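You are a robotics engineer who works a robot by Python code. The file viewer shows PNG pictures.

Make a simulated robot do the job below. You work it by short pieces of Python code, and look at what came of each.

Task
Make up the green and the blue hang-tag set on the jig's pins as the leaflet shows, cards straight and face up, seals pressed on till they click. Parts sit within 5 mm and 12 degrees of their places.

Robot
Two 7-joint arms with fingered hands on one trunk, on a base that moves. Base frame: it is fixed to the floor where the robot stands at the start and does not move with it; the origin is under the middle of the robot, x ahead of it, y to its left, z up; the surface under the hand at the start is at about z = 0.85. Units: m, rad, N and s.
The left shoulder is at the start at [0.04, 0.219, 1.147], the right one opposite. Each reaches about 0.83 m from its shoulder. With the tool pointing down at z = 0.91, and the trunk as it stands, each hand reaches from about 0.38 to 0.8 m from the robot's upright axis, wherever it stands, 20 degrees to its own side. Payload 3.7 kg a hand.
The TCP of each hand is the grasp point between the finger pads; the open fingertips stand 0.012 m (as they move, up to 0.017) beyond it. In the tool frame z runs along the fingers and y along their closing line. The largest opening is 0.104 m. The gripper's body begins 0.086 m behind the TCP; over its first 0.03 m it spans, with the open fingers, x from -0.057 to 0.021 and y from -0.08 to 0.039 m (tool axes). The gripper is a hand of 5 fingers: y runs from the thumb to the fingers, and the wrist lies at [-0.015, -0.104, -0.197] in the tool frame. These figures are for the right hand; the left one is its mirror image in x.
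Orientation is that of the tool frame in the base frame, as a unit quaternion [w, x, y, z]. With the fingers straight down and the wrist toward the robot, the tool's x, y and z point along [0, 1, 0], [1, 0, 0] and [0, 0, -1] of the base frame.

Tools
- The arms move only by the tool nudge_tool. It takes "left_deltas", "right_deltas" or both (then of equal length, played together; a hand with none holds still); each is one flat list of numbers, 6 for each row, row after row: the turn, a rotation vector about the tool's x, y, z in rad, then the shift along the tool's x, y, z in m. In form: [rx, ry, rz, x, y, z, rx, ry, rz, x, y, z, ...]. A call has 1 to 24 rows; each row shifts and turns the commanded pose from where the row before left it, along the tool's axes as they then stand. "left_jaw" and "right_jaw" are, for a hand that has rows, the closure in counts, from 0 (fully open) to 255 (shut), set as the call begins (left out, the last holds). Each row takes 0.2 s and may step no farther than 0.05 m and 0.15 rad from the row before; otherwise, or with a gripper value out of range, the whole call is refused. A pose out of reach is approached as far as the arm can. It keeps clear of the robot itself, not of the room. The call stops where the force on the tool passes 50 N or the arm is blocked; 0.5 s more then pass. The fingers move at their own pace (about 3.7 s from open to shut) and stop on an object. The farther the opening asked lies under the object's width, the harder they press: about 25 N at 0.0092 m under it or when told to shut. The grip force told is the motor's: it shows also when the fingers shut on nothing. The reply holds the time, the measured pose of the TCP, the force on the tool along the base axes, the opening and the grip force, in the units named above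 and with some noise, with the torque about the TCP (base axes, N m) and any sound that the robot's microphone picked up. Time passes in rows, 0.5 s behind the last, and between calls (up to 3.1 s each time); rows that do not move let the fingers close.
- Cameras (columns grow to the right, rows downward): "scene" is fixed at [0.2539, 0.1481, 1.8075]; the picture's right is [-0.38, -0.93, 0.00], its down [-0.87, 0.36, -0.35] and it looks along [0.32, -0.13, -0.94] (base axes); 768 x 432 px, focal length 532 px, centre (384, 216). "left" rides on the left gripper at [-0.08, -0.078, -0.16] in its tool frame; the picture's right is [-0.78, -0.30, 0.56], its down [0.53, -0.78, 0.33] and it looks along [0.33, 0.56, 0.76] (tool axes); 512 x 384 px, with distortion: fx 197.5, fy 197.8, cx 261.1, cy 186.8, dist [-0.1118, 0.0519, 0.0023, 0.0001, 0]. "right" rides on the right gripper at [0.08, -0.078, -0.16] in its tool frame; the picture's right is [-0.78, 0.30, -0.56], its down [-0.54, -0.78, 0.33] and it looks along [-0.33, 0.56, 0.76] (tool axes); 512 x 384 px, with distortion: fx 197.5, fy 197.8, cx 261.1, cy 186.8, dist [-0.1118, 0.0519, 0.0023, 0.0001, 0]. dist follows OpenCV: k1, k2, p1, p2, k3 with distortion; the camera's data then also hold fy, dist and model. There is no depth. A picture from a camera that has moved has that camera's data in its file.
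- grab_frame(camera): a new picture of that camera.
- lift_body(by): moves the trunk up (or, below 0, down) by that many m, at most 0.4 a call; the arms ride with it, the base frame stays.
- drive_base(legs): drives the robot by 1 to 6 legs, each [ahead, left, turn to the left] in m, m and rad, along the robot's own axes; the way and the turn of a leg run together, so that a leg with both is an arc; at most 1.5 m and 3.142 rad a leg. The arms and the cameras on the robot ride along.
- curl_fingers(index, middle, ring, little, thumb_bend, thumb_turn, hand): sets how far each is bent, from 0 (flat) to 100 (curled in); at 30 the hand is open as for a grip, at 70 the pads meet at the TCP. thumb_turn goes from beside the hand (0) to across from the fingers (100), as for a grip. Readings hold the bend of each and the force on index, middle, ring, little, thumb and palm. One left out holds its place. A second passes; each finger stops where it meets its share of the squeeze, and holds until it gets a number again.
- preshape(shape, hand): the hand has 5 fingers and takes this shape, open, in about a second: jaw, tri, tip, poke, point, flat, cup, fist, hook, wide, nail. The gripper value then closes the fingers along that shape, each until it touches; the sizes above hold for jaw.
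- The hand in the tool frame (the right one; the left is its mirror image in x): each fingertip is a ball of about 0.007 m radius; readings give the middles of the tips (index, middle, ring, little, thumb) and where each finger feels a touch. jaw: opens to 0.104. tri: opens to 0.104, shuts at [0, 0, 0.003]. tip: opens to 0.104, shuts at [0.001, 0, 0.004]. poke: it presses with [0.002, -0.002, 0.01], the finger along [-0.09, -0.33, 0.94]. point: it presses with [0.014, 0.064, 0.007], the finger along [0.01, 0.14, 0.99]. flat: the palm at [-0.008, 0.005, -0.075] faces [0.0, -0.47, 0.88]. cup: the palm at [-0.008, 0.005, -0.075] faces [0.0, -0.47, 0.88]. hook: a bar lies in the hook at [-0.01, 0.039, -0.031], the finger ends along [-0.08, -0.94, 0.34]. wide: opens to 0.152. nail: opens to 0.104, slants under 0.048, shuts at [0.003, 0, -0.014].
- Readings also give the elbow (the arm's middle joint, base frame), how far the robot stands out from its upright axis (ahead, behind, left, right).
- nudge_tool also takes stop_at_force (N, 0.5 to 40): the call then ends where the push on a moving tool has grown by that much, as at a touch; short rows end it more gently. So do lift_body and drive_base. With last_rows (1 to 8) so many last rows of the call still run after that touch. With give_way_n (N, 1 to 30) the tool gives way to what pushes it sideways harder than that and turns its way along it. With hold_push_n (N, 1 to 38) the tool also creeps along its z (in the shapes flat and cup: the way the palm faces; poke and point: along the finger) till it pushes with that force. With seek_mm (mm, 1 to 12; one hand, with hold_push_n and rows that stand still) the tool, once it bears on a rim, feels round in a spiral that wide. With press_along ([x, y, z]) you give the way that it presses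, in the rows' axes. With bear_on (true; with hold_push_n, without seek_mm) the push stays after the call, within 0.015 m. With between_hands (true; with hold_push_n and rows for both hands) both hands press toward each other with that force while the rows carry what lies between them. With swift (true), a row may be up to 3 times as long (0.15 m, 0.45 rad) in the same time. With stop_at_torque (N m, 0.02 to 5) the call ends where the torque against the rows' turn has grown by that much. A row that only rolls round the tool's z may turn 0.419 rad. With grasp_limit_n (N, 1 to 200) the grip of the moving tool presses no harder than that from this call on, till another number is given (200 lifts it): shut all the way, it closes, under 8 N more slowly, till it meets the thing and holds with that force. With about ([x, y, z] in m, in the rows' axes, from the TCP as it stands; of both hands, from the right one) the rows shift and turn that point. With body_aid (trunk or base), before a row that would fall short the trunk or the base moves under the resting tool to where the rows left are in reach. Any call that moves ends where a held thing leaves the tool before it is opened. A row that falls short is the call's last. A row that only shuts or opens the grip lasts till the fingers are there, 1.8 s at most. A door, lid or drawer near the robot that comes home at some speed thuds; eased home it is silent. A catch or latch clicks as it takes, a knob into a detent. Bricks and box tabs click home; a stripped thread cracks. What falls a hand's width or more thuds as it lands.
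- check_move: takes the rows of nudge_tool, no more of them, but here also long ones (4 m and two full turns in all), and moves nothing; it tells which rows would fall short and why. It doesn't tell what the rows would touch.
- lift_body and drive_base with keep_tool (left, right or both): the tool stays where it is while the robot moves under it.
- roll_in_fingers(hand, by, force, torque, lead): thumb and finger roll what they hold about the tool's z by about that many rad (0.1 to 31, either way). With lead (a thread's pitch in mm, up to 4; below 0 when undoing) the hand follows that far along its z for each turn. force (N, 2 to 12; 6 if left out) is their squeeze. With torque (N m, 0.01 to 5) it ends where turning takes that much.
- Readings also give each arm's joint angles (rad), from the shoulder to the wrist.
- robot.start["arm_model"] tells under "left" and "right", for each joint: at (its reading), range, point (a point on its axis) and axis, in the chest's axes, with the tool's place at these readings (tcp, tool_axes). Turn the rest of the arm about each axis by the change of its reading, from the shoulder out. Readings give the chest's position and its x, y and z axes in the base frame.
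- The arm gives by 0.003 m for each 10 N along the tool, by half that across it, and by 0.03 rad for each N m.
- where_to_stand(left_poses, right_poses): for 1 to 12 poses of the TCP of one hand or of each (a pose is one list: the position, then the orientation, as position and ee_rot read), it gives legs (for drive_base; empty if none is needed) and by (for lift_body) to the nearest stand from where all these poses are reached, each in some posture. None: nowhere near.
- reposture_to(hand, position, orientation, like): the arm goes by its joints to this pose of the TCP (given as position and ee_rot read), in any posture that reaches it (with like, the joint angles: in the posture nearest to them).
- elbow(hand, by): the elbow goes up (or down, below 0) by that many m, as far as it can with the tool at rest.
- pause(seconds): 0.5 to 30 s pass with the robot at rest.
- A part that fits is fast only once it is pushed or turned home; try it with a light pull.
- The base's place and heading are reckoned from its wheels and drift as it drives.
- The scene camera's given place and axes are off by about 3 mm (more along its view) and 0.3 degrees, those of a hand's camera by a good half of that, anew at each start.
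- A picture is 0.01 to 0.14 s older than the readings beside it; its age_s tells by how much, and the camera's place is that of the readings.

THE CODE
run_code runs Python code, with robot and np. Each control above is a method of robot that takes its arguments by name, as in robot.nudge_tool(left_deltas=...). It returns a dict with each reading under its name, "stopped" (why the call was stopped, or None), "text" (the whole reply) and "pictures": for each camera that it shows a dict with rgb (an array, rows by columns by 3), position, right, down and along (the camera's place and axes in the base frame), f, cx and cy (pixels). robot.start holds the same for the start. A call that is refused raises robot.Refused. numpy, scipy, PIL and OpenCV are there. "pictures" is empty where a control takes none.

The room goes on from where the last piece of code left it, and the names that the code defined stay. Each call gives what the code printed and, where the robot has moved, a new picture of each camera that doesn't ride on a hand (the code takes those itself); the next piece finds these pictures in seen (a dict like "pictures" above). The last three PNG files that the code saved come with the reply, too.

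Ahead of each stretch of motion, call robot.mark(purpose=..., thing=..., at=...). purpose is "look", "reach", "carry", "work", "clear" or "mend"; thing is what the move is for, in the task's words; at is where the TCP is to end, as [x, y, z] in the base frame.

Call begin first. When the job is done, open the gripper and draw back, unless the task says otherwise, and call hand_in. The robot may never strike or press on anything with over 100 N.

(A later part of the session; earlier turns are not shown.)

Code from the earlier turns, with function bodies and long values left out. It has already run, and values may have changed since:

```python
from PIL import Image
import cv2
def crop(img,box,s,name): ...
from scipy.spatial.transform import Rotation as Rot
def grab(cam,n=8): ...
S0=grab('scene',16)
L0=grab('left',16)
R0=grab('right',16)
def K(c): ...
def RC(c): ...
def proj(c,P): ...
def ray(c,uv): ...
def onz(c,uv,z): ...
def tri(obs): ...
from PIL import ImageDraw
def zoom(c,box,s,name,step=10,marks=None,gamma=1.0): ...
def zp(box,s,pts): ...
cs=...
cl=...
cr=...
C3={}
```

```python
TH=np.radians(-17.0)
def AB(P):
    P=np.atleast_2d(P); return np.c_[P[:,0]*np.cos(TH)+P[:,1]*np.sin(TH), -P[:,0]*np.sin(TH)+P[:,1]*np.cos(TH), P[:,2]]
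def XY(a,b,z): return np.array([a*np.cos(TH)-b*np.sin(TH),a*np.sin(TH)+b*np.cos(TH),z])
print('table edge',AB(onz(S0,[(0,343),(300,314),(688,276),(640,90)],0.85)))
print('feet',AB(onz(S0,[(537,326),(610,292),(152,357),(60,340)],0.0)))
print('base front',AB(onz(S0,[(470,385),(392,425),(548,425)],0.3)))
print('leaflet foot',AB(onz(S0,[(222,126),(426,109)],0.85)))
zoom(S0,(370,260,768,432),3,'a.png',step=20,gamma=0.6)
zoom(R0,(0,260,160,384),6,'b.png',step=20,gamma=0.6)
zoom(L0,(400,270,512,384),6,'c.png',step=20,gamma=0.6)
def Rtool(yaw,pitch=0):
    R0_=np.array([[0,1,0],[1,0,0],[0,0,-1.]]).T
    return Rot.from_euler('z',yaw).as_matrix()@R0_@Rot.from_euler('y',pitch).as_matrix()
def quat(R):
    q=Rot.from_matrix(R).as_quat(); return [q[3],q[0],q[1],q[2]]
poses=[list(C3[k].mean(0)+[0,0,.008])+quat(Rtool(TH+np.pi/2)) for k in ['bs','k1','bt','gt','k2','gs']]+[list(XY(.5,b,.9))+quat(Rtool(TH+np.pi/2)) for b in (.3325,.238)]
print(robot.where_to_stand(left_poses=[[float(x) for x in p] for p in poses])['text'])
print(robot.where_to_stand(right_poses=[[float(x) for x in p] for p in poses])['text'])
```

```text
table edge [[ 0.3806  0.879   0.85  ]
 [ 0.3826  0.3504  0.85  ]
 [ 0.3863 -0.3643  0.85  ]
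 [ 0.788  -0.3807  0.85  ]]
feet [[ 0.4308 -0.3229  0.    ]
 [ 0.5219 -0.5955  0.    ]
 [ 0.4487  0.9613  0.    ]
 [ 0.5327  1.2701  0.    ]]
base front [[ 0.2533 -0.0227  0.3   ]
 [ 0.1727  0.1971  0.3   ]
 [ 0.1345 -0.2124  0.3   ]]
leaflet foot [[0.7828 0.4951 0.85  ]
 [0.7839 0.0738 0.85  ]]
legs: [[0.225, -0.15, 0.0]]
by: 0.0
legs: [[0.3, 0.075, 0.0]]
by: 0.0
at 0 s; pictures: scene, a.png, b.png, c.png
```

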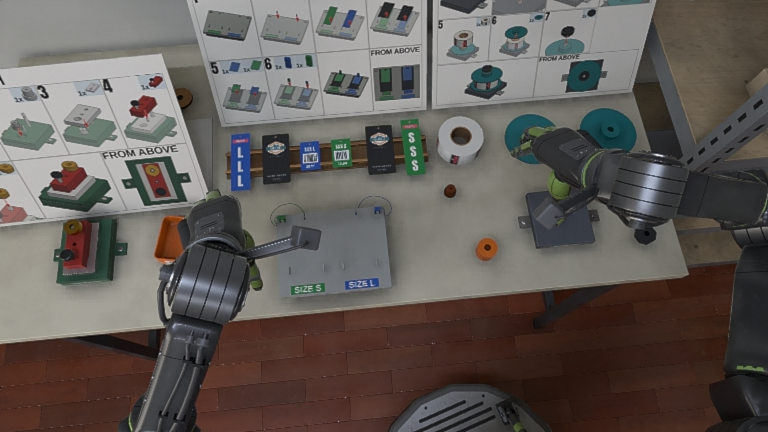

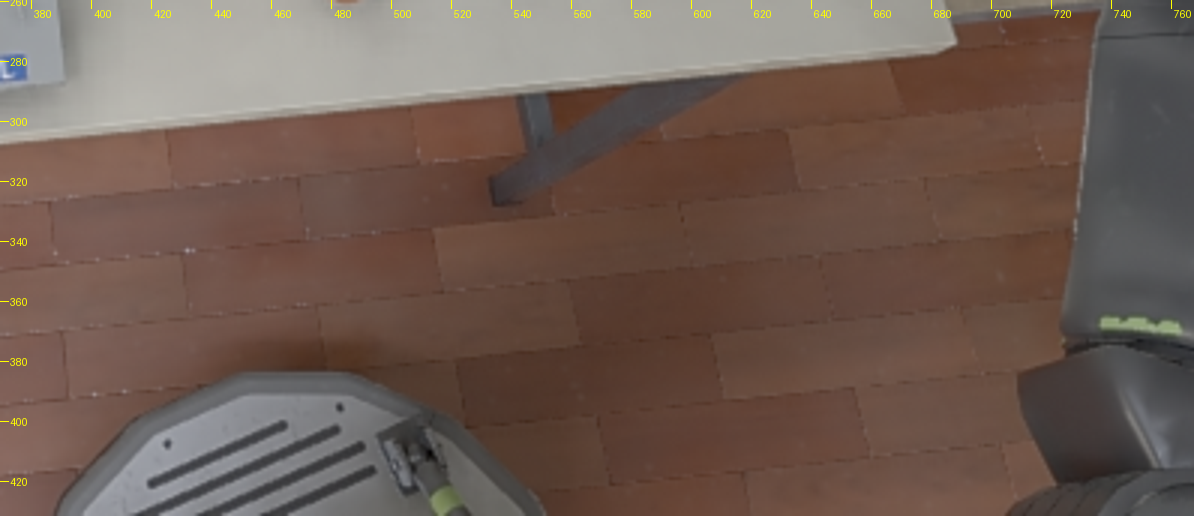

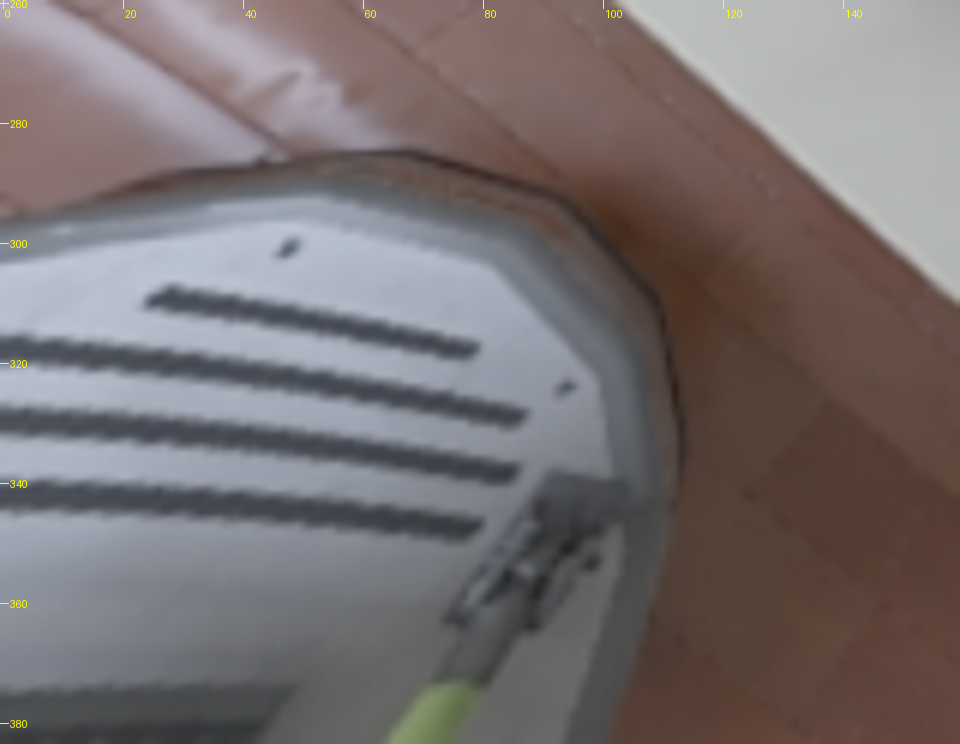

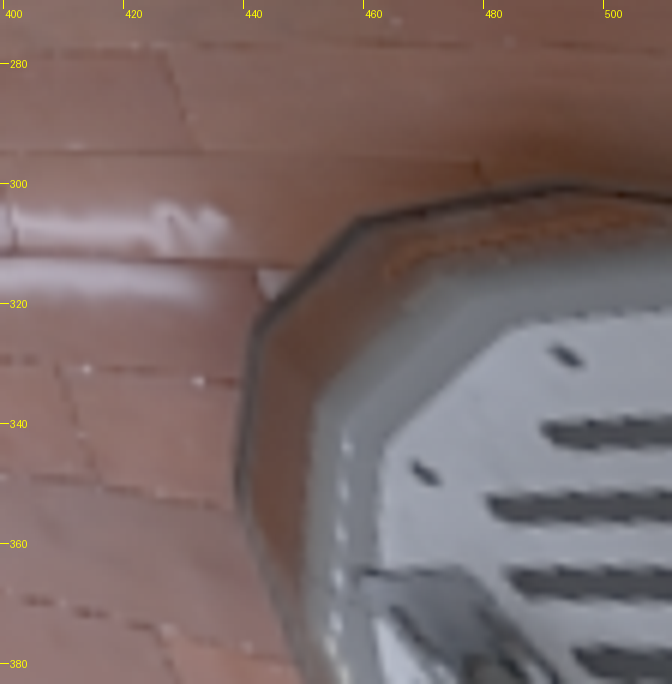

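```python
from scipy.optimize import least_squares
AM=robot.start['arm_model']
def rv(v):
    return cv2.Rodrigues(np.asarray(v,float))[0]
def fk(h,q):
    m=AM[h]; R=np.eye(3); t=np.zeros(3); pts=[]
    for i in range(7):
        p=np.array(m['point'][i]); ax=np.array(m['axis'][i]); ax=ax/np.linalg.norm(ax)
        pts.append(R@p+t)
        Ri=rv(ax*(q[i]-m['at'][i])); t=t+R@(p-Ri@p); R=R@Ri
    return R@np.array(m['tcp'])+t, R@np.array(m['tool_axes']).T, np.array(pts)
def ik(h,P,R,q0=None,w=0.002):
    m=AM[h]; rg=np.array(m['range']); mid=rg.mean(1); half=(rg[:,1]-rg[:,0])/2
    q0=np.array(m['at']) if q0 is None else q0
    def f(q):
        p,r,_=fk(h,q); return np.r_[p-P,0.2*cv2.Rodrigues(r@R.T)[0].ravel(),w*((q-mid)/half)**4]
    s=least_squares(f,np.clip(q0,rg[:,0]+1e-3,rg[:,1]-1e-3),bounds=(rg[:,0],rg[:,1]),max_nfev=60)
    return s.x,np.linalg.norm(s.fun[:6]),np.min(half-np.abs(s.x-mid))
import time
t0=time.time()
tg=[(.695,.453,.88),(.695,.453,.93),(.695,.117,.88),(.5,.3325,.9),(.5,.238,.9),(.5,.238,.94),(.55,.372,.9),(.55,.2,.9)]
for (a,b,hd,cz) in [(.2,-.08,0,1.147),(.2,-.08,0,1.22),(.2,0,0,1.22),(.22,0.06,0,1.22),(.22,0,-17,1.22),(.18,-.05,-17,1.22),(.18,0.05,-17,1.22),(.16,0,-30,1.22),(.18,-.05,-17,1.147)]:
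    Rb=rv([0,0,np.radians(hd)]); pb=XY(a,b,cz)
    print(a,b,hd,cz)
    for g in tg:
        q,e,mg=ik('left',Rb.T@(XY(*g)-pb),Rb.T@Rtool(TH+np.pi/2))
        print('   ',g,np.round(q,2),round(e,4),round(mg,2),'elbow',np.round(AB(Rb@fk('left',q)[2][3]+pb)[0],2))
print(time.time()-t0)
```

```text
0.2 -0.08 0 1.147
    (0.695, 0.453, 0.88) [ 1.46  0.57 -1.61  1.01  0.91 -1.55  1.76] 0.0 0.46 elbow [0.39 0.37 1.12]
    (0.695, 0.453, 0.93) [ 1.58  0.59 -1.68  1.04  0.99 -1.6   1.74] 0.0001 0.41 elbow [0.39 0.37 1.15]
    (0.695, 0.117, 0.88) [ 1.69 -0.03 -2.02  1.18  1.45 -1.7   2.46] 0.0 0.3 elbow [0.48 0.2  1.18]
    (0.5, 0.3325, 0.9) [ 1.83  0.92 -2.06  2.14  1.15 -1.76  2.49] 0.0 0.25 elbow [0.29 0.43 1.19]
    (0.5, 0.238, 0.9) [ 1.91  0.59 -2.14  2.18  1.38 -1.72  2.82] 0.0 0.18 elbow [0.37 0.37 1.23]
    (0.5, 0.238, 0.94) [ 2.07  0.58 -2.17  2.2   1.5  -1.69  2.77] 0.0 0.23 elbow [0.36 0.36 1.27]
    (0.55, 0.372, 0.9) [ 1.76  0.9  -1.99  1.9   1.11 -1.7   2.29] 0.0 0.3 elbow [0.3  0.43 1.18]
    (0.55, 0.2, 0.9) [ 1.91  0.39 -2.13  1.98  1.47 -1.67  2.79] 0.0 0.21 elbow [0.42 0.32 1.24]
0.2 -0.08 0 1.22
    (0.695, 0.453, 0.88) [ 1.05  0.44 -0.9   0.89  0.3  -1.58  1.56] 0.0 0.43 elbow [0.39 0.33 1.09]
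    (0.695, 0.453, 0.93) [ 1.29  0.55 -1.33  0.98  0.68 -1.59  1.69] 0.0 0.41 elbow [0.39 0.36 1.15]
    (0.695, 0.117, 0.88) [ 1.44 -0.03 -1.9   1.08  1.19 -1.72  2.45] 0.0001 0.28 elbow [0.48 0.2  1.17]
    (0.5, 0.3325, 0.9) [ 1.5   0.92 -1.93  2.06  0.94 -1.75  2.5 ] 0.0 0.26 elbow [0.3  0.43 1.2 ]
    (0.5, 0.238, 0.9) [ 1.59  0.61 -2.05  2.11  1.14 -1.78  2.83] 0.0 0.17 elbow [0.38 0.38 1.22]
    (0.5, 0.238, 0.94) [ 1.77  0.6  -2.1   2.16  1.27 -1.75  2.84] 0.0 0.17 elbow [0.38 0.38 1.26]
    (0.55, 0.372, 0.9) [ 1.34  0.9  -1.68  1.83  0.85 -1.74  2.25] 0.0 0.26 elbow [0.3  0.43 1.17]
    (0.55, 0.2, 0.9) [ 1.63  0.41 -2.06  1.91  1.24 -1.72  2.82] 0.0 0.19 elbow [0.42 0.33 1.23]
0.2 0 0 1.22
    (0.695, 0.453, 0.88) [ 1.25  0.47 -1.47  1.08  0.73 -1.63  1.93] 0.0 0.38 elbow [0.4  0.42 1.13]
    (0.695, 0.453, 0.93) [ 1.29  0.5  -1.38  1.16  0.72 -1.74  1.88] 0.0001 0.27 elbow [0.4  0.43 1.15]
    (0.695, 0.117, 0.88) [ 1.4  -0.25 -1.87  0.9   1.19 -1.77  2.46] 0.0 0.15 elbow [0.48 0.21 1.16]
    (0.5, 0.3325, 0.9) [ 1.58  0.66 -2.04  2.11  1.1  -1.78  2.79] 0.0 0.21 elbow [0.37 0.47 1.22]
    (0.5, 0.238, 0.9) [ 1.49  0.39 -1.93  2.07  1.22 -1.91  3.  ] 0.0001 0.0 elbow [0.43 0.41 1.19]
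    (0.5, 0.238, 0.94) [ 1.59  0.4  -1.9   2.11  1.34 -1.93  3.  ] 0.0002 0.0 elbow [0.43 0.41 1.22]
    (0.55, 0.372, 0.9) [ 1.56  0.69 -1.98  1.91  1.06 -1.72  2.56] 0.0 0.29 elbow [0.36 0.48 1.21]
    (0.55, 0.2, 0.9) [ 1.67  0.15 -2.09  1.83  1.42 -1.69  2.97] 0.0 0.03 elbow [0.47 0.34 1.24]
0.22 0.06 0 1.22
    (0.695, 0.453, 0.88) [ 1.24  0.46 -1.5   1.28  0.76 -1.75  2.1 ] 0.0 0.26 elbow [0.42 0.48 1.13]
    (0.695, 0.453, 0.93) [ 1.56  0.46 -1.87  1.35  1.1  -1.65  2.21] 0.0 0.36 elbow [0.43 0.49 1.21]
    (0.695, 0.117, 0.88) [ 1.35 -0.39 -1.82  0.83  1.16 -1.84  2.51] 0.0001 0.02 elbow [0.5  0.23 1.15]
    (0.5, 0.3325, 0.9) [ 1.56  0.5  -2.02  2.16  1.2  -1.84  3.  ] 0.0001 0.0 elbow [0.43 0.49 1.21]
    (0.5, 0.238, 0.9) [ 1.37  0.28 -1.8   2.03  1.24 -2.01  3.  ] 0.0205 0.0 elbow [0.46 0.43 1.15]
    (0.5, 0.238, 0.94) [ 1.49  0.28 -1.78  2.07  1.38 -2.01  3.  ] 0.0237 0.0 elbow [0.47 0.44 1.19]
    (0.55, 0.372, 0.9) [ 1.6   0.55 -2.05  2.    1.17 -1.75  2.78] 0.0 0.22 elbow [0.42 0.51 1.22]
    (0.55, 0.2, 0.9) [ 1.39  0.09 -1.8   1.8   1.27 -2.01  3.  ] 0.0049 0.0 elbow [0.49 0.38 1.16]
0.22 0 -17 1.22
    (0.695, 0.453, 0.88) [ 1.3   1.02 -1.66  1.55  0.9  -1.62  2.2 ] 0.0 0.38 elbow [0.43 0.48 1.17]
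    (0.695, 0.453, 0.93) [ 1.5   1.05 -1.78  1.61  0.99 -1.68  2.19] 0.0 0.33 elbow [0.43 0.48 1.2 ]
    (0.695, 0.117, 0.88) [ 1.58  0.15 -2.07  1.41  1.46 -1.7   2.84] 0.0 0.17 elbow [0.57 0.25 1.21]
    (0.5, 0.3325, 0.9) [ 1.42  1.12 -1.96  2.4   0.99 -1.91  2.93] 0.0001 0.07 elbow [0.41 0.5  1.19]
    (0.5, 0.238, 0.9) [ 1.24  0.87 -1.71  2.34  1.12 -2.01  3.  ] 0.0271 0.0 elbow [0.46 0.45 1.15]
    (0.5, 0.238, 0.94) [ 1.42  0.89 -1.74  2.39  1.29 -2.01  3.  ] 0.0307 0.0 elbow [0.47 0.45 1.19]
    (0.55, 0.372, 0.9) [ 1.43  1.18 -1.89  2.22  0.96 -1.83  2.68] 0.0 0.18 elbow [0.39 0.51 1.2 ]
    (0.55, 0.2, 0.9) [ 1.32  0.66 -1.73  2.12  1.21 -2.01  3.  ] 0.0209 0.0 elbow [0.51 0.4  1.15]
0.18 -0.05 -17 1.22
    (0.695, 0.453, 0.88) [ 1.22  0.96 -1.49  1.26  0.83 -1.55  1.97] 0.0 0.46 elbow [0.4  0.42 1.15]
    (0.695, 0.453, 0.93) [ 1.25  0.99 -1.38  1.33  0.81 -1.67  1.91] 0.0001 0.34 elbow [0.4  0.42 1.16]
    (0.695, 0.117, 0.88) [ 1.54  0.25 -2.02  1.31  1.35 -1.69  2.66] 0.0 0.31 elbow [0.53 0.23 1.2 ]
    (0.5, 0.3325, 0.9) [ 1.38  1.24 -1.85  2.25  0.92 -1.83  2.65] 0.0 0.17 elbow [0.34 0.46 1.19]
    (0.5, 0.238, 0.9) [ 1.47  0.9  -1.96  2.26  1.13 -1.9   3.  ] 0.0001 0.0 elbow [0.43 0.41 1.19]
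    (0.5, 0.238, 0.94) [ 1.64  0.91 -1.99  2.31  1.26 -1.92  3.  ] 0.0001 0.0 elbow [0.43 0.41 1.23]
    (0.55, 0.372, 0.9) [ 1.38  1.24 -1.79  2.04  0.91 -1.75  2.45] 0.0 0.26 elbow [0.34 0.46 1.19]
    (0.55, 0.2, 0.9) [ 1.61  0.68 -2.06  2.06  1.27 -1.79  3.  ] 0.0 0.0 elbow [0.48 0.35 1.22]
0.18 0.05 -17 1.22
    (0.695, 0.453, 0.88) [ 1.31  0.83 -1.64  1.41  0.91 -1.67  2.22] 0.0001 0.33 elbow [0.44 0.49 1.16]
    (0.695, 0.453, 0.93) [ 1.49  0.86 -1.75  1.48  1.02 -1.71  2.22] 0.0001 0.29 elbow [0.44 0.5  1.2 ]
    (0.695, 0.117, 0.88) [ 1.5  -0.04 -2.01  1.05  1.44 -1.74  2.68] 0.0 0.27 elbow [0.53 0.24 1.19]
    (0.5, 0.3325, 0.9) [ 1.42  0.89 -1.9   2.26  1.12 -1.94  3.  ] 0.0001 0.0 elbow [0.43 0.5  1.18]
    (0.5, 0.238, 0.9) [ 1.31  0.65 -1.72  2.13  1.22 -2.01  3.  ] 0.0286 0.0 elbow [0.47 0.44 1.15]
    (0.5, 0.238, 0.94) [ 1.46  0.65 -1.74  2.17  1.37 -2.01  3.  ] 0.0321 0.0 elbow [0.48 0.45 1.19]
    (0.55, 0.372, 0.9) [ 1.55  0.94 -2.    2.09  1.11 -1.8   2.79] 0.0 0.2 elbow [0.42 0.51 1.21]
    (0.55, 0.2, 0.9) [ 1.36  0.45 -1.74  1.9   1.27 -2.01  3.  ] 0.0153 0.0 elbow [0.5  0.39 1.16]
0.16 0 -30 1.22
    (0.695, 0.453, 0.88) [ 1.1   1.22 -1.41  1.47  0.88 -1.61  2.14] 0.0 0.4 elbow [0.42 0.46 1.17]
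    (0.695, 0.453, 0.93) [ 1.44  1.26 -1.7   1.54  0.98 -1.65  2.13] 0.0 0.36 elbow [0.42 0.47 1.2 ]
    (0.695, 0.117, 0.88) [ 1.56  0.41 -2.04  1.38  1.42 -1.71  2.79] 0.0 0.21 elbow [0.56 0.25 1.21]
    (0.5, 0.3325, 0.9) [ 1.23  1.38 -1.74  2.36  0.97 -1.89  2.84] 0.0001 0.12 elbow [0.39 0.49 1.19]
    (0.5, 0.238, 0.9) [ 1.15  1.09 -1.6   2.32  1.11 -2.01  3.  ] 0.0177 0.0 elbow [0.45 0.44 1.15]
    (0.5, 0.238, 0.94) [ 1.4   1.12 -1.71  2.37  1.27 -2.01  3.  ] 0.0209 0.0 elbow [0.46 0.44 1.19]
    (0.55, 0.372, 0.9) [ 1.21  1.42 -1.65  2.17  0.94 -1.81  2.61] 0.0 0.2 elbow [0.38 0.49 1.2 ]
    (0.55, 0.2, 0.9) [ 1.28  0.9  -1.66  2.11  1.19 -2.01  3.  ] 0.0118 0.0 elbow [0.5  0.39 1.16]
0.18 -0.05 -17 1.147
    (0.695, 0.453, 0.88) [ 1.35  1.01 -1.46  1.35  0.87 -1.69  1.91] 0.0001 0.32 elbow [0.4  0.43 1.11]
    (0.695, 0.453, 0.93) [ 1.52  1.03 -1.56  1.38  0.94 -1.75  1.88] 0.0001 0.26 elbow [0.4  0.43 1.14]
    (0.695, 0.117, 0.88) [ 1.76  0.25 -2.11  1.4   1.55 -1.7   2.65] 0.0 0.31 elbow [0.53 0.23 1.2 ]
    (0.5, 0.3325, 0.9) [ 1.81  1.27 -2.05  2.33  1.13 -1.91  2.61] 0.0 0.1 elbow [0.33 0.47 1.17]
    (0.5, 0.238, 0.9) [ 1.85  0.88 -2.1   2.34  1.4  -1.86  3.  ] 0.0001 0.0 elbow [0.43 0.4  1.2 ]
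    (0.5, 0.238, 0.94) [ 2.13  0.83 -2.25  2.36  1.55 -1.78  2.97] 0.0001 0.04 elbow [0.42 0.39 1.26]
    (0.55, 0.372, 0.9) [ 1.75  1.27 -1.96  2.11  1.07 -1.84  2.39] 0.0 0.17 elbow [0.33 0.47 1.16]
    (0.55, 0.2, 0.9) [ 1.94  0.65 -2.19  2.14  1.51 -1.73  2.97] 0.0 0.03 elbow [0.47 0.35 1.23]
3.139883041381836
at 0 s; pictures: none, as the robot has not moved
```

```python
zoom(S0,(600,0,768,290),3.5,'a.png',step=20,gamma=0.7)
zoom(R0,(260,120,512,384),4,'b.png',step=20,gamma=0.6)
for z in (0.85,1.0,1.1,1.3):
    print(z,AB(onz(S0,[(690,165),(768,112),(690,140),(768,85)],z)))
for uv in [(425,187),(511,165)]:
    d=AB(ray(R0,uv))[0]; print(d, AB(R0['position']))
for uv in [(305,312),(355,322)]:
    d=AB(ray(R0,uv))[0]; print(d)
print(tri([(S0,(163,54)),(L0,(200,78.5))]))
```

```text
0.85 [[ 0.6073 -0.4343  0.85  ]
 [ 0.7111 -0.6309  0.85  ]
 [ 0.6621 -0.4508  0.85  ]
 [ 0.775  -0.6536  0.85  ]]
1.0 [[ 0.5434 -0.3325  1.    ]
 [ 0.6309 -0.4983  1.    ]
 [ 0.5897 -0.3464  1.    ]
 [ 0.6849 -0.5174  1.    ]]
1.1 [[ 0.5008 -0.2646  1.1   ]
 [ 0.5775 -0.4098  1.1   ]
 [ 0.5413 -0.2767  1.1   ]
 [ 0.6248 -0.4266  1.1   ]]
1.3 [[ 0.4156 -0.1288  1.3   ]
 [ 0.4706 -0.233   1.3   ]
 [ 0.4447 -0.1375  1.3   ]
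 [ 0.5045 -0.245   1.3   ]]
[ 0.8096 -0.5502 -0.2047] [[0.3914 0.0204 1.2548]]
[ 0.8267 -0.5626  0.0057] [[0.3914 0.0204 1.2548]]
[ 0.2965 -0.651  -0.6988]
[ 0.3482 -0.7642 -0.543 ]
(array([0.8686, 0.2691, 1.1217]), [array([-1.72,  1.14]), array([ 0.89, -1.35])])
at 0 s; pictures: a.png, b.png
```

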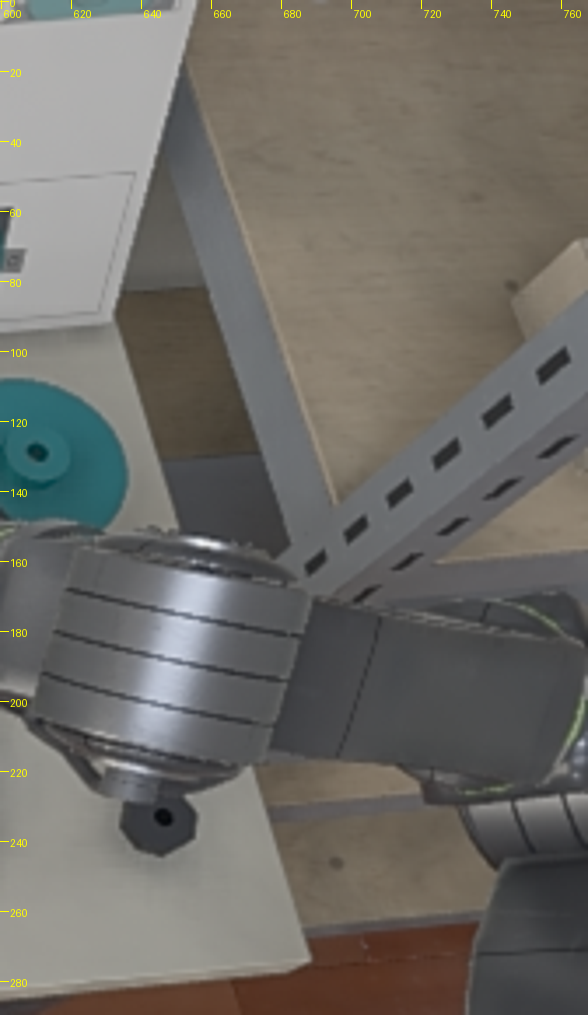

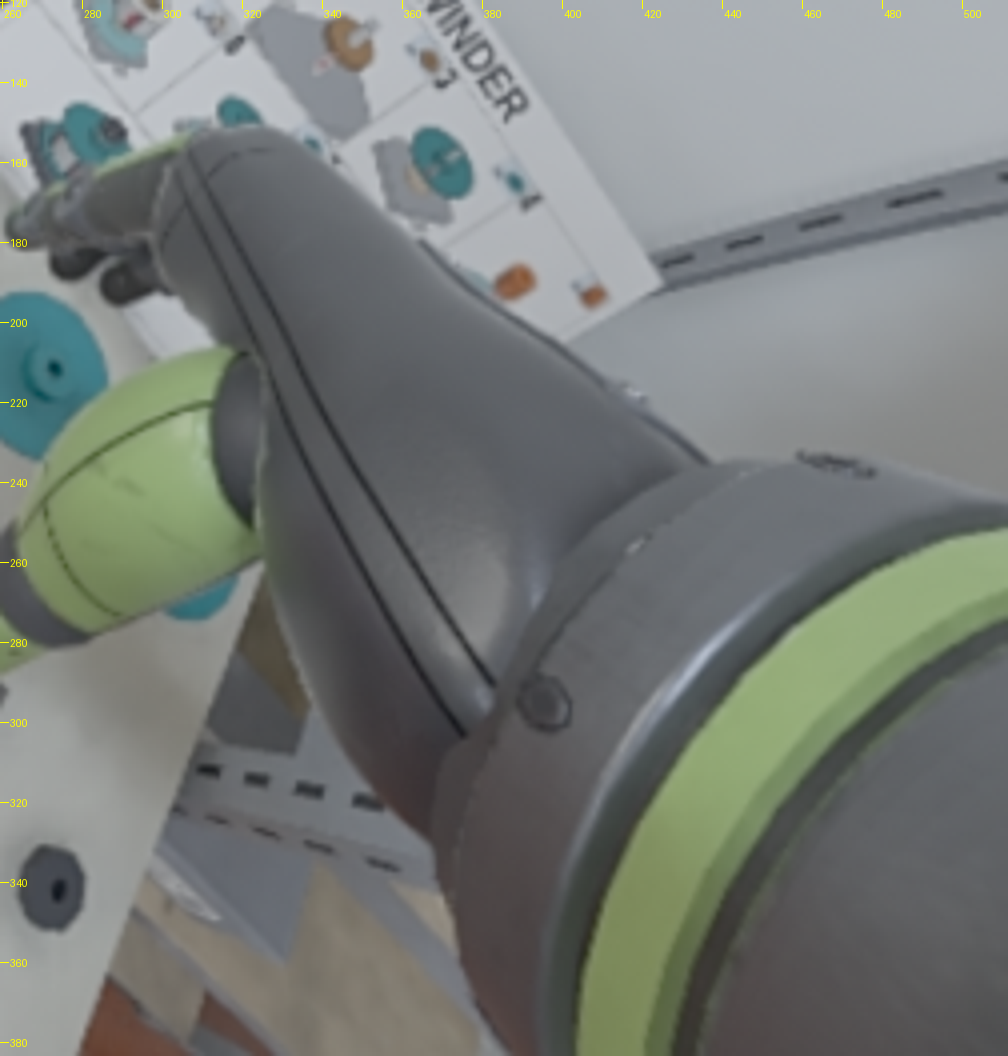

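```python
ST=dict(robot.start)
def Rq(q): return Rot.from_quat([q[1],q[2],q[3],q[0]]).as_matrix()
def pose(h='left',s=None):
    s=ST if s is None else s
    return np.array(s[h+'_position'],float),Rq(s[h+'_ee_rot'])
def logR(R): return Rot.from_matrix(R).as_rotvec()
def path(p0,R0_,way,R1=None,n=None,step=0.03,rstep=0.11,rspan=(0,1),rnd=0.015):
    """positions through way (corners rounded), eased; returns list of (p,R)"""
    R1=R0_ if R1 is None else R1
    W=[np.array(p0,float)]+[np.array(w,float) for w in way]; pts=[W[0]]
    for i in range(1,len(W)-1):
        u=W[i]-W[i-1]; v=W[i+1]-W[i]; lu=np.linalg.norm(u); lv=np.linalg.norm(v)
        A=W[i]-u/lu*min(rnd,lu*.5); B=W[i]+v/lv*min(rnd,lv*.5)
        for t in np.linspace(0,1,9): pts.append((1-t)**2*A+2*t*(1-t)*W[i]+t*t*B)
    pts.append(W[-1]); pts=np.array(pts); s=np.r_[0,np.cumsum(np.linalg.norm(np.diff(pts,axis=0),axis=1)+1e-12)]
    w=logR(R0_.T@R1)
    if n is None: n=int(min(24,max(2,np.ceil(max(s[-1]/step,np.linalg.norm(w)/rstep/(rspan[1]-rspan[0]))+2))))
    v=np.minimum(1,np.minimum(np.arange(1,n+1),np.arange(n,0,-1))/3.); f=np.cumsum(v)/v.sum()
    out=[]
    for t in f:
        p=np.array([np.interp(t*s[-1],s,pts[:,k]) for k in range(3)])
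        tr=np.clip((t-rspan[0])/(rspan[1]-rspan[0]),0,1)
        out.append((p,R0_@rv(w*tr)))
    return out
def rows(p0,R0_,pl):
    o=[];p,R=p0,R0_
    for p1,R1 in pl:
        o+=list(logR(R.T@R1))+list(R.T@(p1-p)); p,R=p1,R1
    return [float(x) for x in o]
def upd(g,show=True):
    global ST
    ST={**ST,**{k:v for k,v in g.items() if k!='pictures'}}
    if show: print(g['text'])
    return g
sa,sb,sh=.19,-.07,np.radians(3)
Rb=rv([0,0,sh]); pb=XY(sa,sb,1.147)
for g,pt in [((.705,.453,.88),0),((.695,.117,.88),0),((.5,.3325,.9),.1),((.5,.238,.9),.1),((.5,.238,.9),-.1),((.55,.372,.9),0),((.55,.2,.9),0)]:
    R=Rtool(TH+np.pi/2,pt)
    q,e,mg=ik('left',Rb.T@(XY(*g)-pb),Rb.T@R); print(g,pt,np.round(q,2),round(e,4),round(mg,2),'x axis z',R[2,0])
for P in [(.31,-.29,1.09),(.29,-.31,1.09),(.30,-.30,1.05)]:
    q,e,mg=ik('right',np.array(P)-[0,0,1.147],Rtool(0),w=1e-5); J=fk('right',q)[2]
    print(P,np.round(q,2),e,'elbow',J[3]+[0,0,1.147],AB(Rb@J[3]+pb),'tcp',AB(Rb@(np.array(P)-[0,0,1.147])+pb))
pl,Rl=pose('left'); pr,Rr=pose('right')
PL1=Rb.T@(XY(.56,.30,.985)-pb)+[0,0,1.147]; RL1=Rb.T@Rtool(TH+np.pi/2); print(PL1,AB(PL1))
a_=path(pl,Rl,[PL1],RL1); b_=path(pr,Rr,[(.29,-.31,1.09)],n=len(a_))
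print(len(a_),robot.check_move(left_deltas=rows(pl,Rl,a_),right_deltas=rows(pr,Rr,b_))['text'])
```

```text
(0.705, 0.453, 0.88) 0 [ 1.46  0.38 -1.61  0.78  0.91 -1.5   1.69] 0.0 0.51 x axis z 0.0
(0.695, 0.117, 0.88) 0 [ 1.63 -0.15 -1.96  1.03  1.39 -1.73  2.37] 0.0 0.25 x axis z 0.0
(0.5, 0.3325, 0.9) 0.1 [ 1.87  0.72 -2.12  1.99  1.29 -1.72  2.42] 0.0 0.28 x axis z 0.09983341664682814
(0.5, 0.238, 0.9) 0.1 [ 1.93  0.42 -2.17  2.02  1.51 -1.67  2.69] 0.0 0.31 x axis z 0.09983341664682814
(0.5, 0.238, 0.9) -0.1 [ 1.86  0.52 -2.08  2.17  1.3  -1.72  2.88] 0.0 0.12 x axis z -0.09983341664682814
(0.55, 0.372, 0.9) 0 [ 1.76  0.77 -1.99  1.82  1.14 -1.68  2.29] 0.0 0.33 x axis z 0.0
(0.55, 0.2, 0.9) 0 [ 1.9   0.28 -2.12  1.88  1.5  -1.65  2.75] 0.0 0.26 x axis z 0.0
(0.31, -0.29, 1.09) [ 1.23  1.47 -0.5   2.49 -1.55  1.69 -2.17] 4.58276787610124e-11 elbow [ 0.0834 -0.5338  1.1501] [[ 0.4509 -0.5431  1.1501]] tcp [[ 0.5805 -0.2365  1.09  ]]
(0.29, -0.31, 1.09) [ 1.16  1.71 -0.46  2.51 -1.46  1.5  -2.28] 2.5718682343590113e-11 elbow [ 0.0113 -0.5346  1.1786] [[ 0.3835 -0.5685  1.1786]] tcp [[ 0.5685 -0.2621  1.09  ]]
(0.3, -0.3, 1.05) [ 0.4   2.43 -0.28  2.51 -1.31  0.6  -2.37] 0.011902161643838177 elbow [-0.0363 -0.431   1.3729] [[ 0.3033 -0.4875  1.3729]] tcp [[ 0.5745 -0.2493  1.05  ]]
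[0.4742 0.2211 0.985 ] [[0.3889 0.3501 0.985 ]]
14 every row is in reach
left fingertips at the last pose, as now bent (base frame): [[0.499, 0.273, 0.981], [0.483, 0.28, 0.98], [0.468, 0.287, 0.984], [0.453, 0.289, 1.003], [0.453, 0.165, 0.982]]
right fingertips at the last pose, as now bent (base frame): [[0.346, -0.304, 1.088], [0.347, -0.321, 1.087], [0.347, -0.338, 1.091], [0.345, -0.353, 1.11], [0.229, -0.31, 1.089]]
at 0 s; pictures: scene
```

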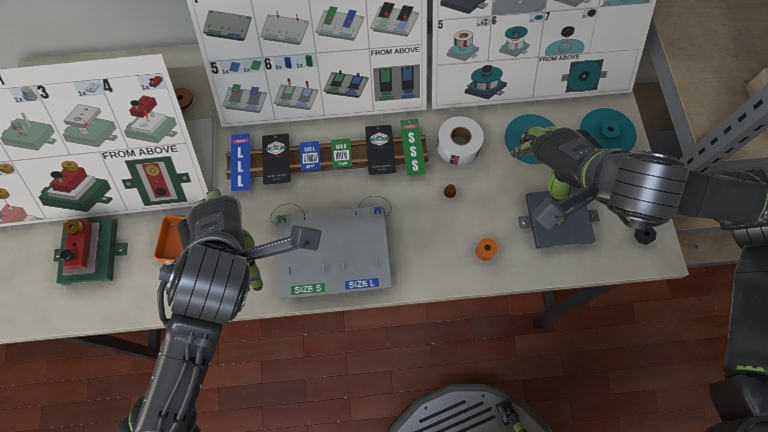

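```python
def fl(v): return [float(x) for x in v]
robot.mark(purpose='reach',thing='green size strip',at=fl(XY(.695,.117,.88)))
upd(robot.preshape(shape='tri',hand='left'),False)
pl,Rl=pose('left'); pr,Rr=pose('right')
a_=path(pl,Rl,[PL1],RL1); b_=path(pr,Rr,[(.31,-.30,1.10)],n=len(a_))
g=upd(robot.nudge_tool(left_deltas=rows(pl,Rl,a_),right_deltas=rows(pr,Rr,b_),left_jaw=125))
print(g['pictures'].keys())
print('err',pose()[0]-PL1,logR(RL1.T@pose()[1]))
print('r elbow after drive',AB(Rb@(np.array(ST['right_elbow'])-[0,0,1.147])+pb))
L1=grab('left',16); S1=grab('scene',8); R1=grab('right',16)
zoom(L1,(0,0,512,384),2.5,'a.png',step=50); zoom(R1,(0,0,512,384),2,'b.png',step=50)
```

```text
t: 4.8
left_position: [0.4736, 0.2213, 0.9843]
left_ee_rot: [0.002, 0.173, 0.985, 0.0]
left_ft_force: [0.1, -0.3, 0.6]
left_moment: [0.03, -0.05, -0.01]
left_width: 0.0529
left_gripper_force: 0.0
left_shape: tri
left_bend: [50.0, 50.0, 95.0, 96.0, 50.0, 100.0]
left_finger forces: [0.1, 0.0, 0.0, 0.0, 0.0, 0.0]
left_fingertips: [[-0.008, 0.0335, 0.0037], [0.0088, 0.0332, 0.0043], [0.0251, -0.0065, -0.0551], [0.0369, -0.0075, -0.0617], [0.0003, -0.0349, 0.0034]]
left_joint angles: [1.759, 0.653, -1.689, 1.876, 1.264, -1.998, 2.347]
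left_elbow: [0.3002, 0.3962, 1.193]
right_position: [0.308, -0.301, 1.1018]
right_ee_rot: [0.0, 0.707, 0.707, -0.001]
right_ft_force: [0.2, 0.5, 0.5]
right_moment: [0.01, -0.02, -0.01]
right_width: 0.1038
right_gripper_force: 0.0
right_shape: jaw
right_bend: [30.0, 30.0, 30.0, 30.0, 30.0, 97.0]
right_finger forces: [0.0, 0.0, 0.0, 0.1, 0.0, 0.0]
right_fingertips: [[0.0055, 0.0577, 0.003], [-0.0108, 0.0592, 0.004], [-0.028, 0.0587, -0.0006], [-0.0437, 0.0575, -0.0189], [0.0, -0.0588, 0.0014]]
right_joint angles: [1.538, 1.524, -0.763, 2.457, -1.489, 1.677, -2.215]
right_elbow: [0.0665, -0.5346, 1.159]
left joints allow a turn about the tool's z of: [4.887, -0.873]
right joints allow a turn about the tool's z of: [0.349, -0.524]
trunk travel left (down, up): [-0.384, 0.087]
robot x, y, heading: [-0.002, 0.0011, 0.003]
stands out: [0.511, 0.355, 0.46, 0.604]
chest position: [0.0002, -0.0006, 1.1443]
chest axes: [[1.0, 0.0, -0.0012], [0.0, 1.0, 0.0008], [0.0012, -0.0008, 1.0]]
dict_keys([])
err [-0.0006  0.0002 -0.0007] [-0.0007 -0.0039 -0.0013]
r elbow after drive [[ 0.4353 -0.5496  1.159 ]]
at 5 s; pictures: scene, a.png, b.png
```

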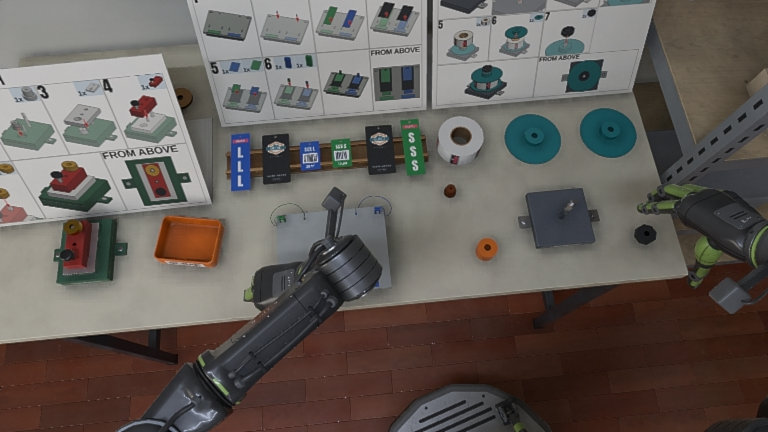

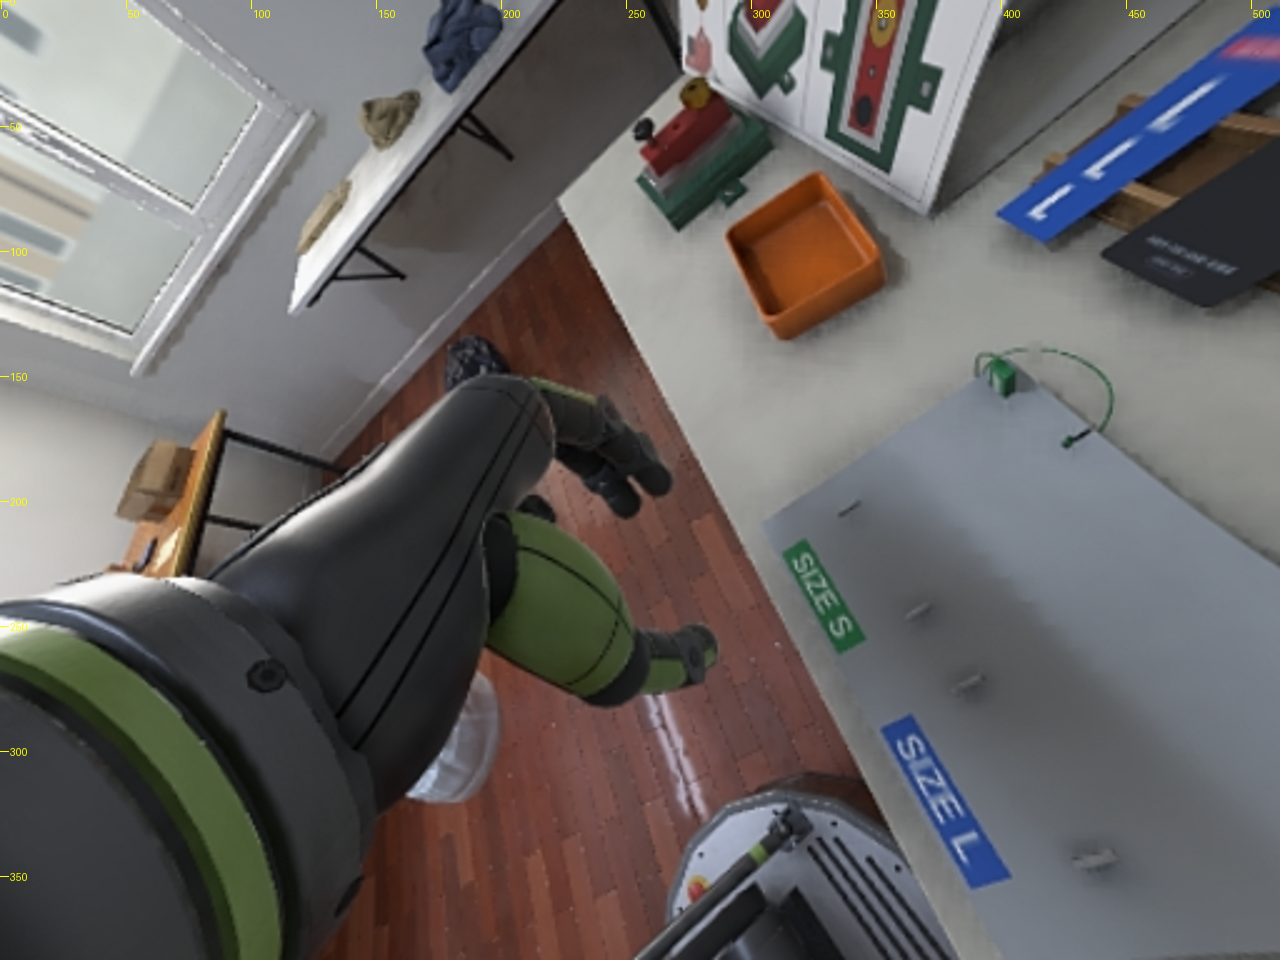

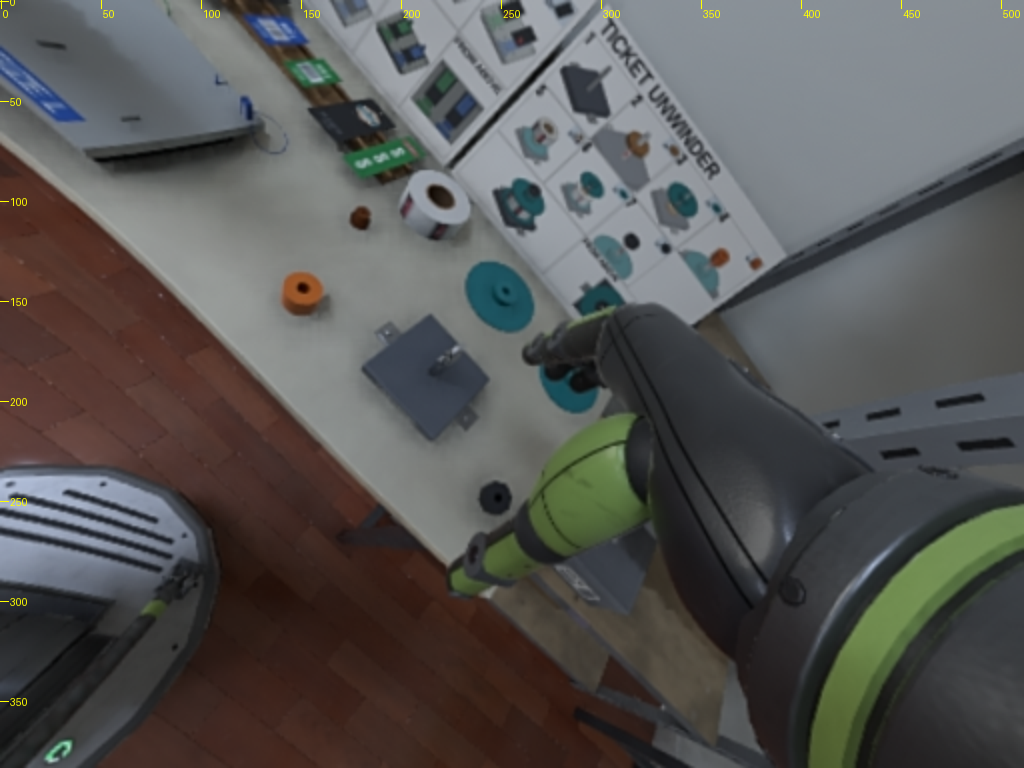

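```python
print(AB(onz(R1,[(288,357),(330,380),(287,341),(171,269)],0.0)))
for uv in [(450,226),(490,222),(440,207),(480,202),(470,195),(470,235)]:
    d=AB(ray(R1,uv))[0]; print(uv,d, AB(R1['position']))
print(AB(tri([(S1,(663,178)),(R1,(328,262))])[0]))
zoom(R1,(230,170,512,384),4,'a.png',step=20,gamma=0.7)
zoom(L1,(380,125,460,190),14,'b.png',step=10,gamma=0.8)
zoom(S1,(620,60,768,330),4,'c.png',step=20,gamma=0.7)
```

```text
[[ 0.4995 -1.3247  0.    ]
 [ 0.5794 -1.7706  0.    ]
 [ 0.5703 -1.2651  0.    ]
 [ 0.4275 -0.3203  0.    ]]
(450, 226) [ 0.7111 -0.6781 -0.1859] [[ 0.2847 -0.1427  1.2619]]
(490, 222) [ 0.7199 -0.6878 -0.0929] [[ 0.2847 -0.1427  1.2619]]
(440, 207) [ 0.7592 -0.6225 -0.1899] [[ 0.2847 -0.1427  1.2619]]
(480, 202) [ 0.7654 -0.6374 -0.0895] [[ 0.2847 -0.1427  1.2619]]
(470, 195) [ 0.7827 -0.614  -0.1021] [[ 0.2847 -0.1427  1.2619]]
(470, 235) [ 0.6895 -0.7089 -0.1482] [[ 0.2847 -0.1427  1.2619]]
[[ 0.4731 -0.2883  1.0602]]
at 5 s; pictures: a.png, b.png, c.png
```

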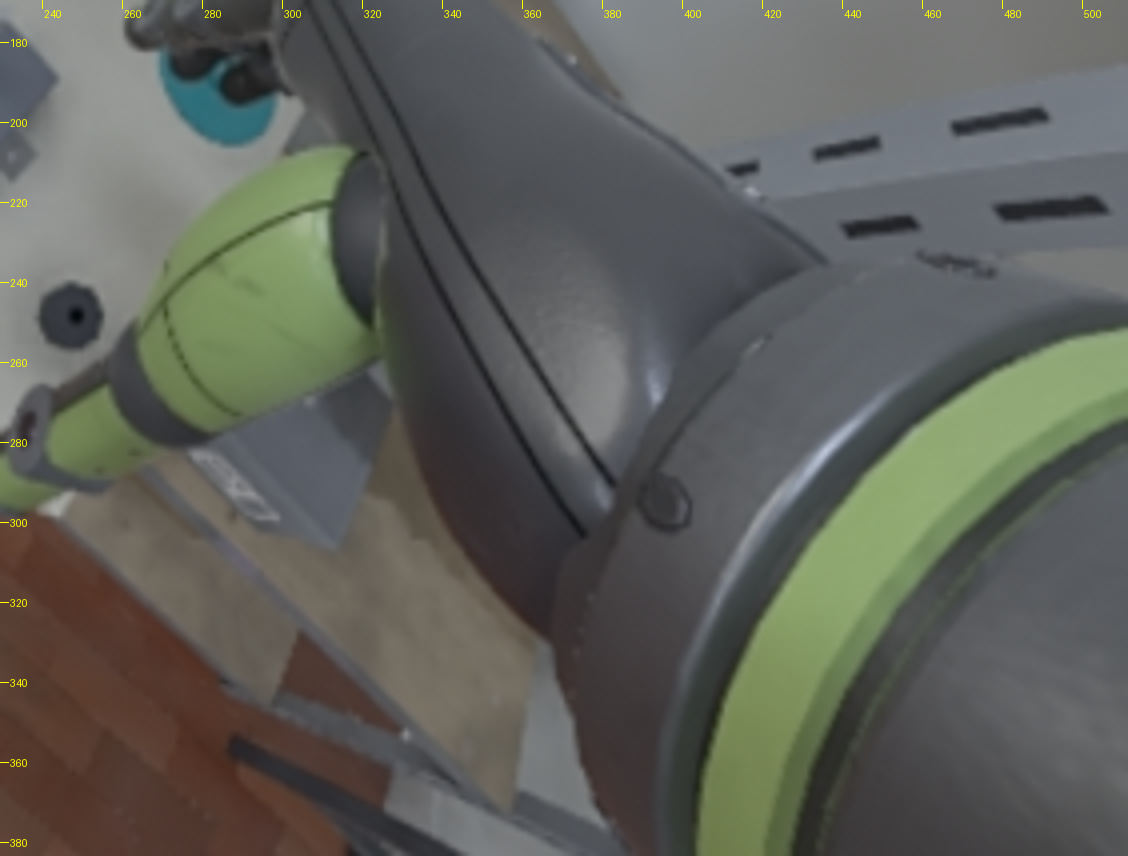

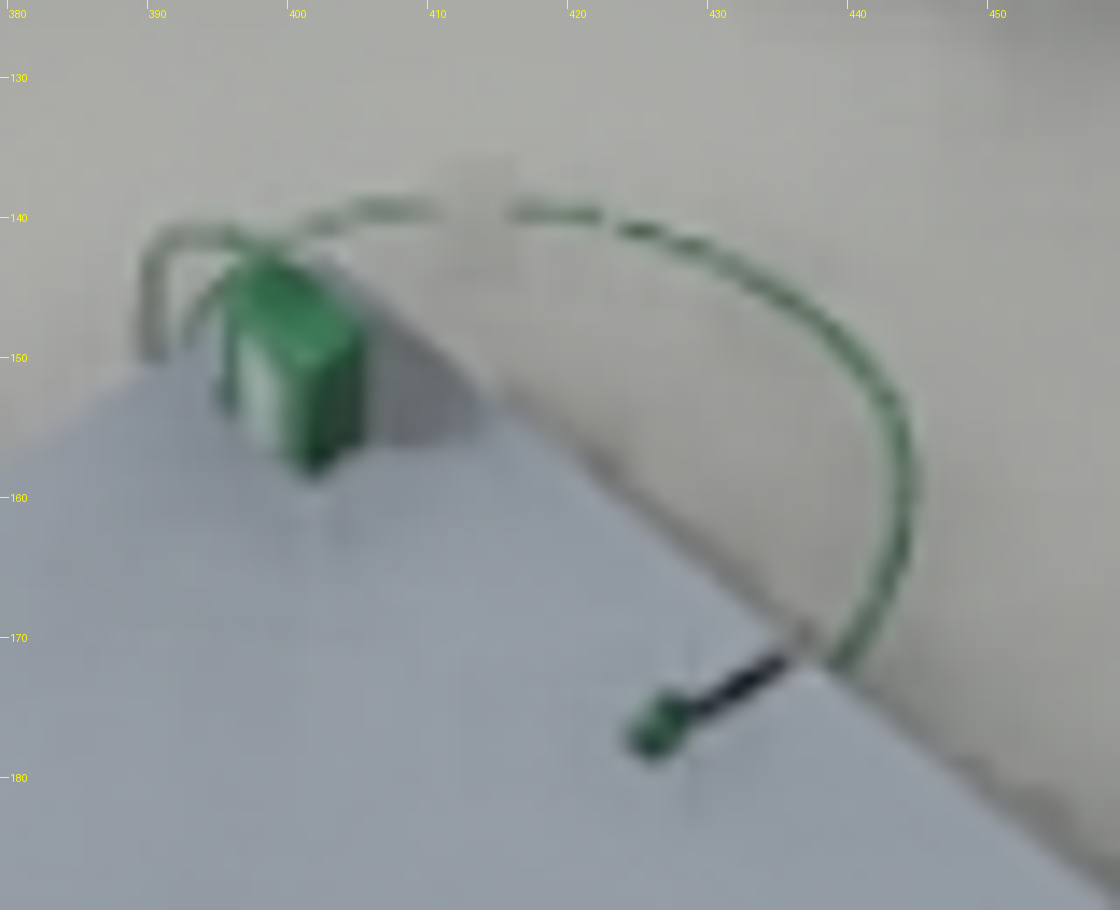

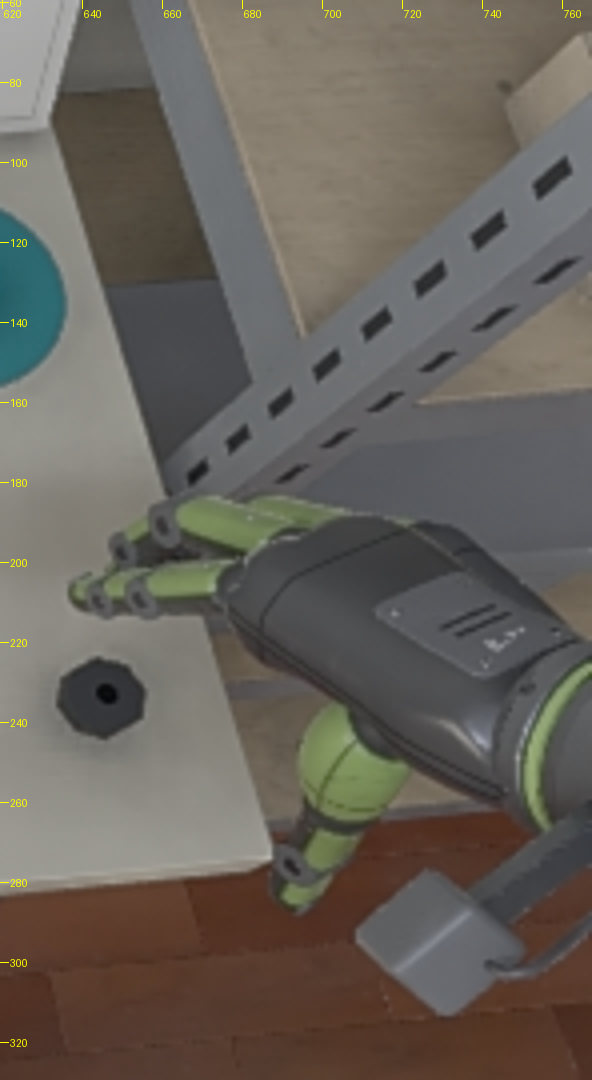

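```python
g=upd(robot.drive_base(legs=[[0.158,-0.1267,0.052]]))
def snap(n=16):
    c=grab('left',n); c['st']=dict(ST); return c
L2=snap(); S2=grab('scene',8); R2=grab('right',16)
print(AB(pose()[0]), logR(Rtool(TH+np.pi/2).T@pose()[1]))
zoom(L2,(0,0,512,384),2.5,'a.png',step=50); zoom(R2,(0,0,512,384),2,'b.png',step=50)
p,R=pose(); print(R.T@(L2['position']-p), RC(L2)@R)
```

```text
t: 7.0
left_position: [0.6205, 0.1195, 0.9854]
left_ee_rot: [0.002, 0.15, 0.989, 0.0]
left_ft_force: [0.5, 0.3, 0.9]
left_moment: [0.01, 0.01, -0.01]
left_width: 0.0529
left_gripper_force: 0.1
left_shape: tri
left_bend: [50.0, 50.0, 95.0, 96.0, 50.0, 100.0]
left_finger forces: [0.0, 0.1, 0.1, 0.0, 0.0, 0.0]
left_fingertips: [[-0.008, 0.0335, 0.0037], [0.0088, 0.0332, 0.0043], [0.0251, -0.0065, -0.0551], [0.0369, -0.0075, -0.0617], [0.0003, -0.0349, 0.0034]]
left_joint angles: [1.761, 0.653, -1.689, 1.876, 1.265, -2.002, 2.344]
left_elbow: [0.4368, 0.2857, 1.1948]
right_position: [0.4804, -0.4092, 1.1008]
right_ee_rot: [-0.002, 0.689, 0.724, -0.001]
right_ft_force: [0.4, 0.6, -0.6]
right_moment: [0.01, 0.01, 0.02]
right_width: 0.1038
right_gripper_force: 0.0
right_shape: jaw
right_bend: [30.0, 30.0, 30.0, 30.0, 30.0, 97.0]
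right_finger forces: [0.0, 0.0, 0.0, 0.0, 0.0, 0.1]
right_fingertips: [[0.0055, 0.0577, 0.003], [-0.0108, 0.0592, 0.004], [-0.028, 0.0587, -0.0006], [-0.0437, 0.0575, -0.0189], [0.0, -0.0588, 0.0014]]
right_joint angles: [1.538, 1.527, -0.763, 2.461, -1.487, 1.674, -2.215]
right_elbow: [0.2519, -0.6544, 1.1611]
trunk travel left (down, up): [-0.383, 0.088]
robot x, y, heading: [0.1567, -0.1264, 0.047]
stands out: [0.511, 0.355, 0.459, 0.604]
chest position: [0.1609, -0.1245, 1.145]
chest axes: [[0.9988, 0.0483, -0.0015], [-0.0483, 0.9988, 0.0011], [0.0015, -0.001, 1.0]]
[[0.5584 0.2957 0.9854]] [-0.0006 -0.004   0.0043]
[-0.0816 -0.0764 -0.1592] [[-0.7747 -0.295   0.5593]
 [ 0.5353 -0.7768  0.3318]
 [ 0.3365  0.5565  0.7597]]
at 7 s; pictures: scene, a.png, b.png
```

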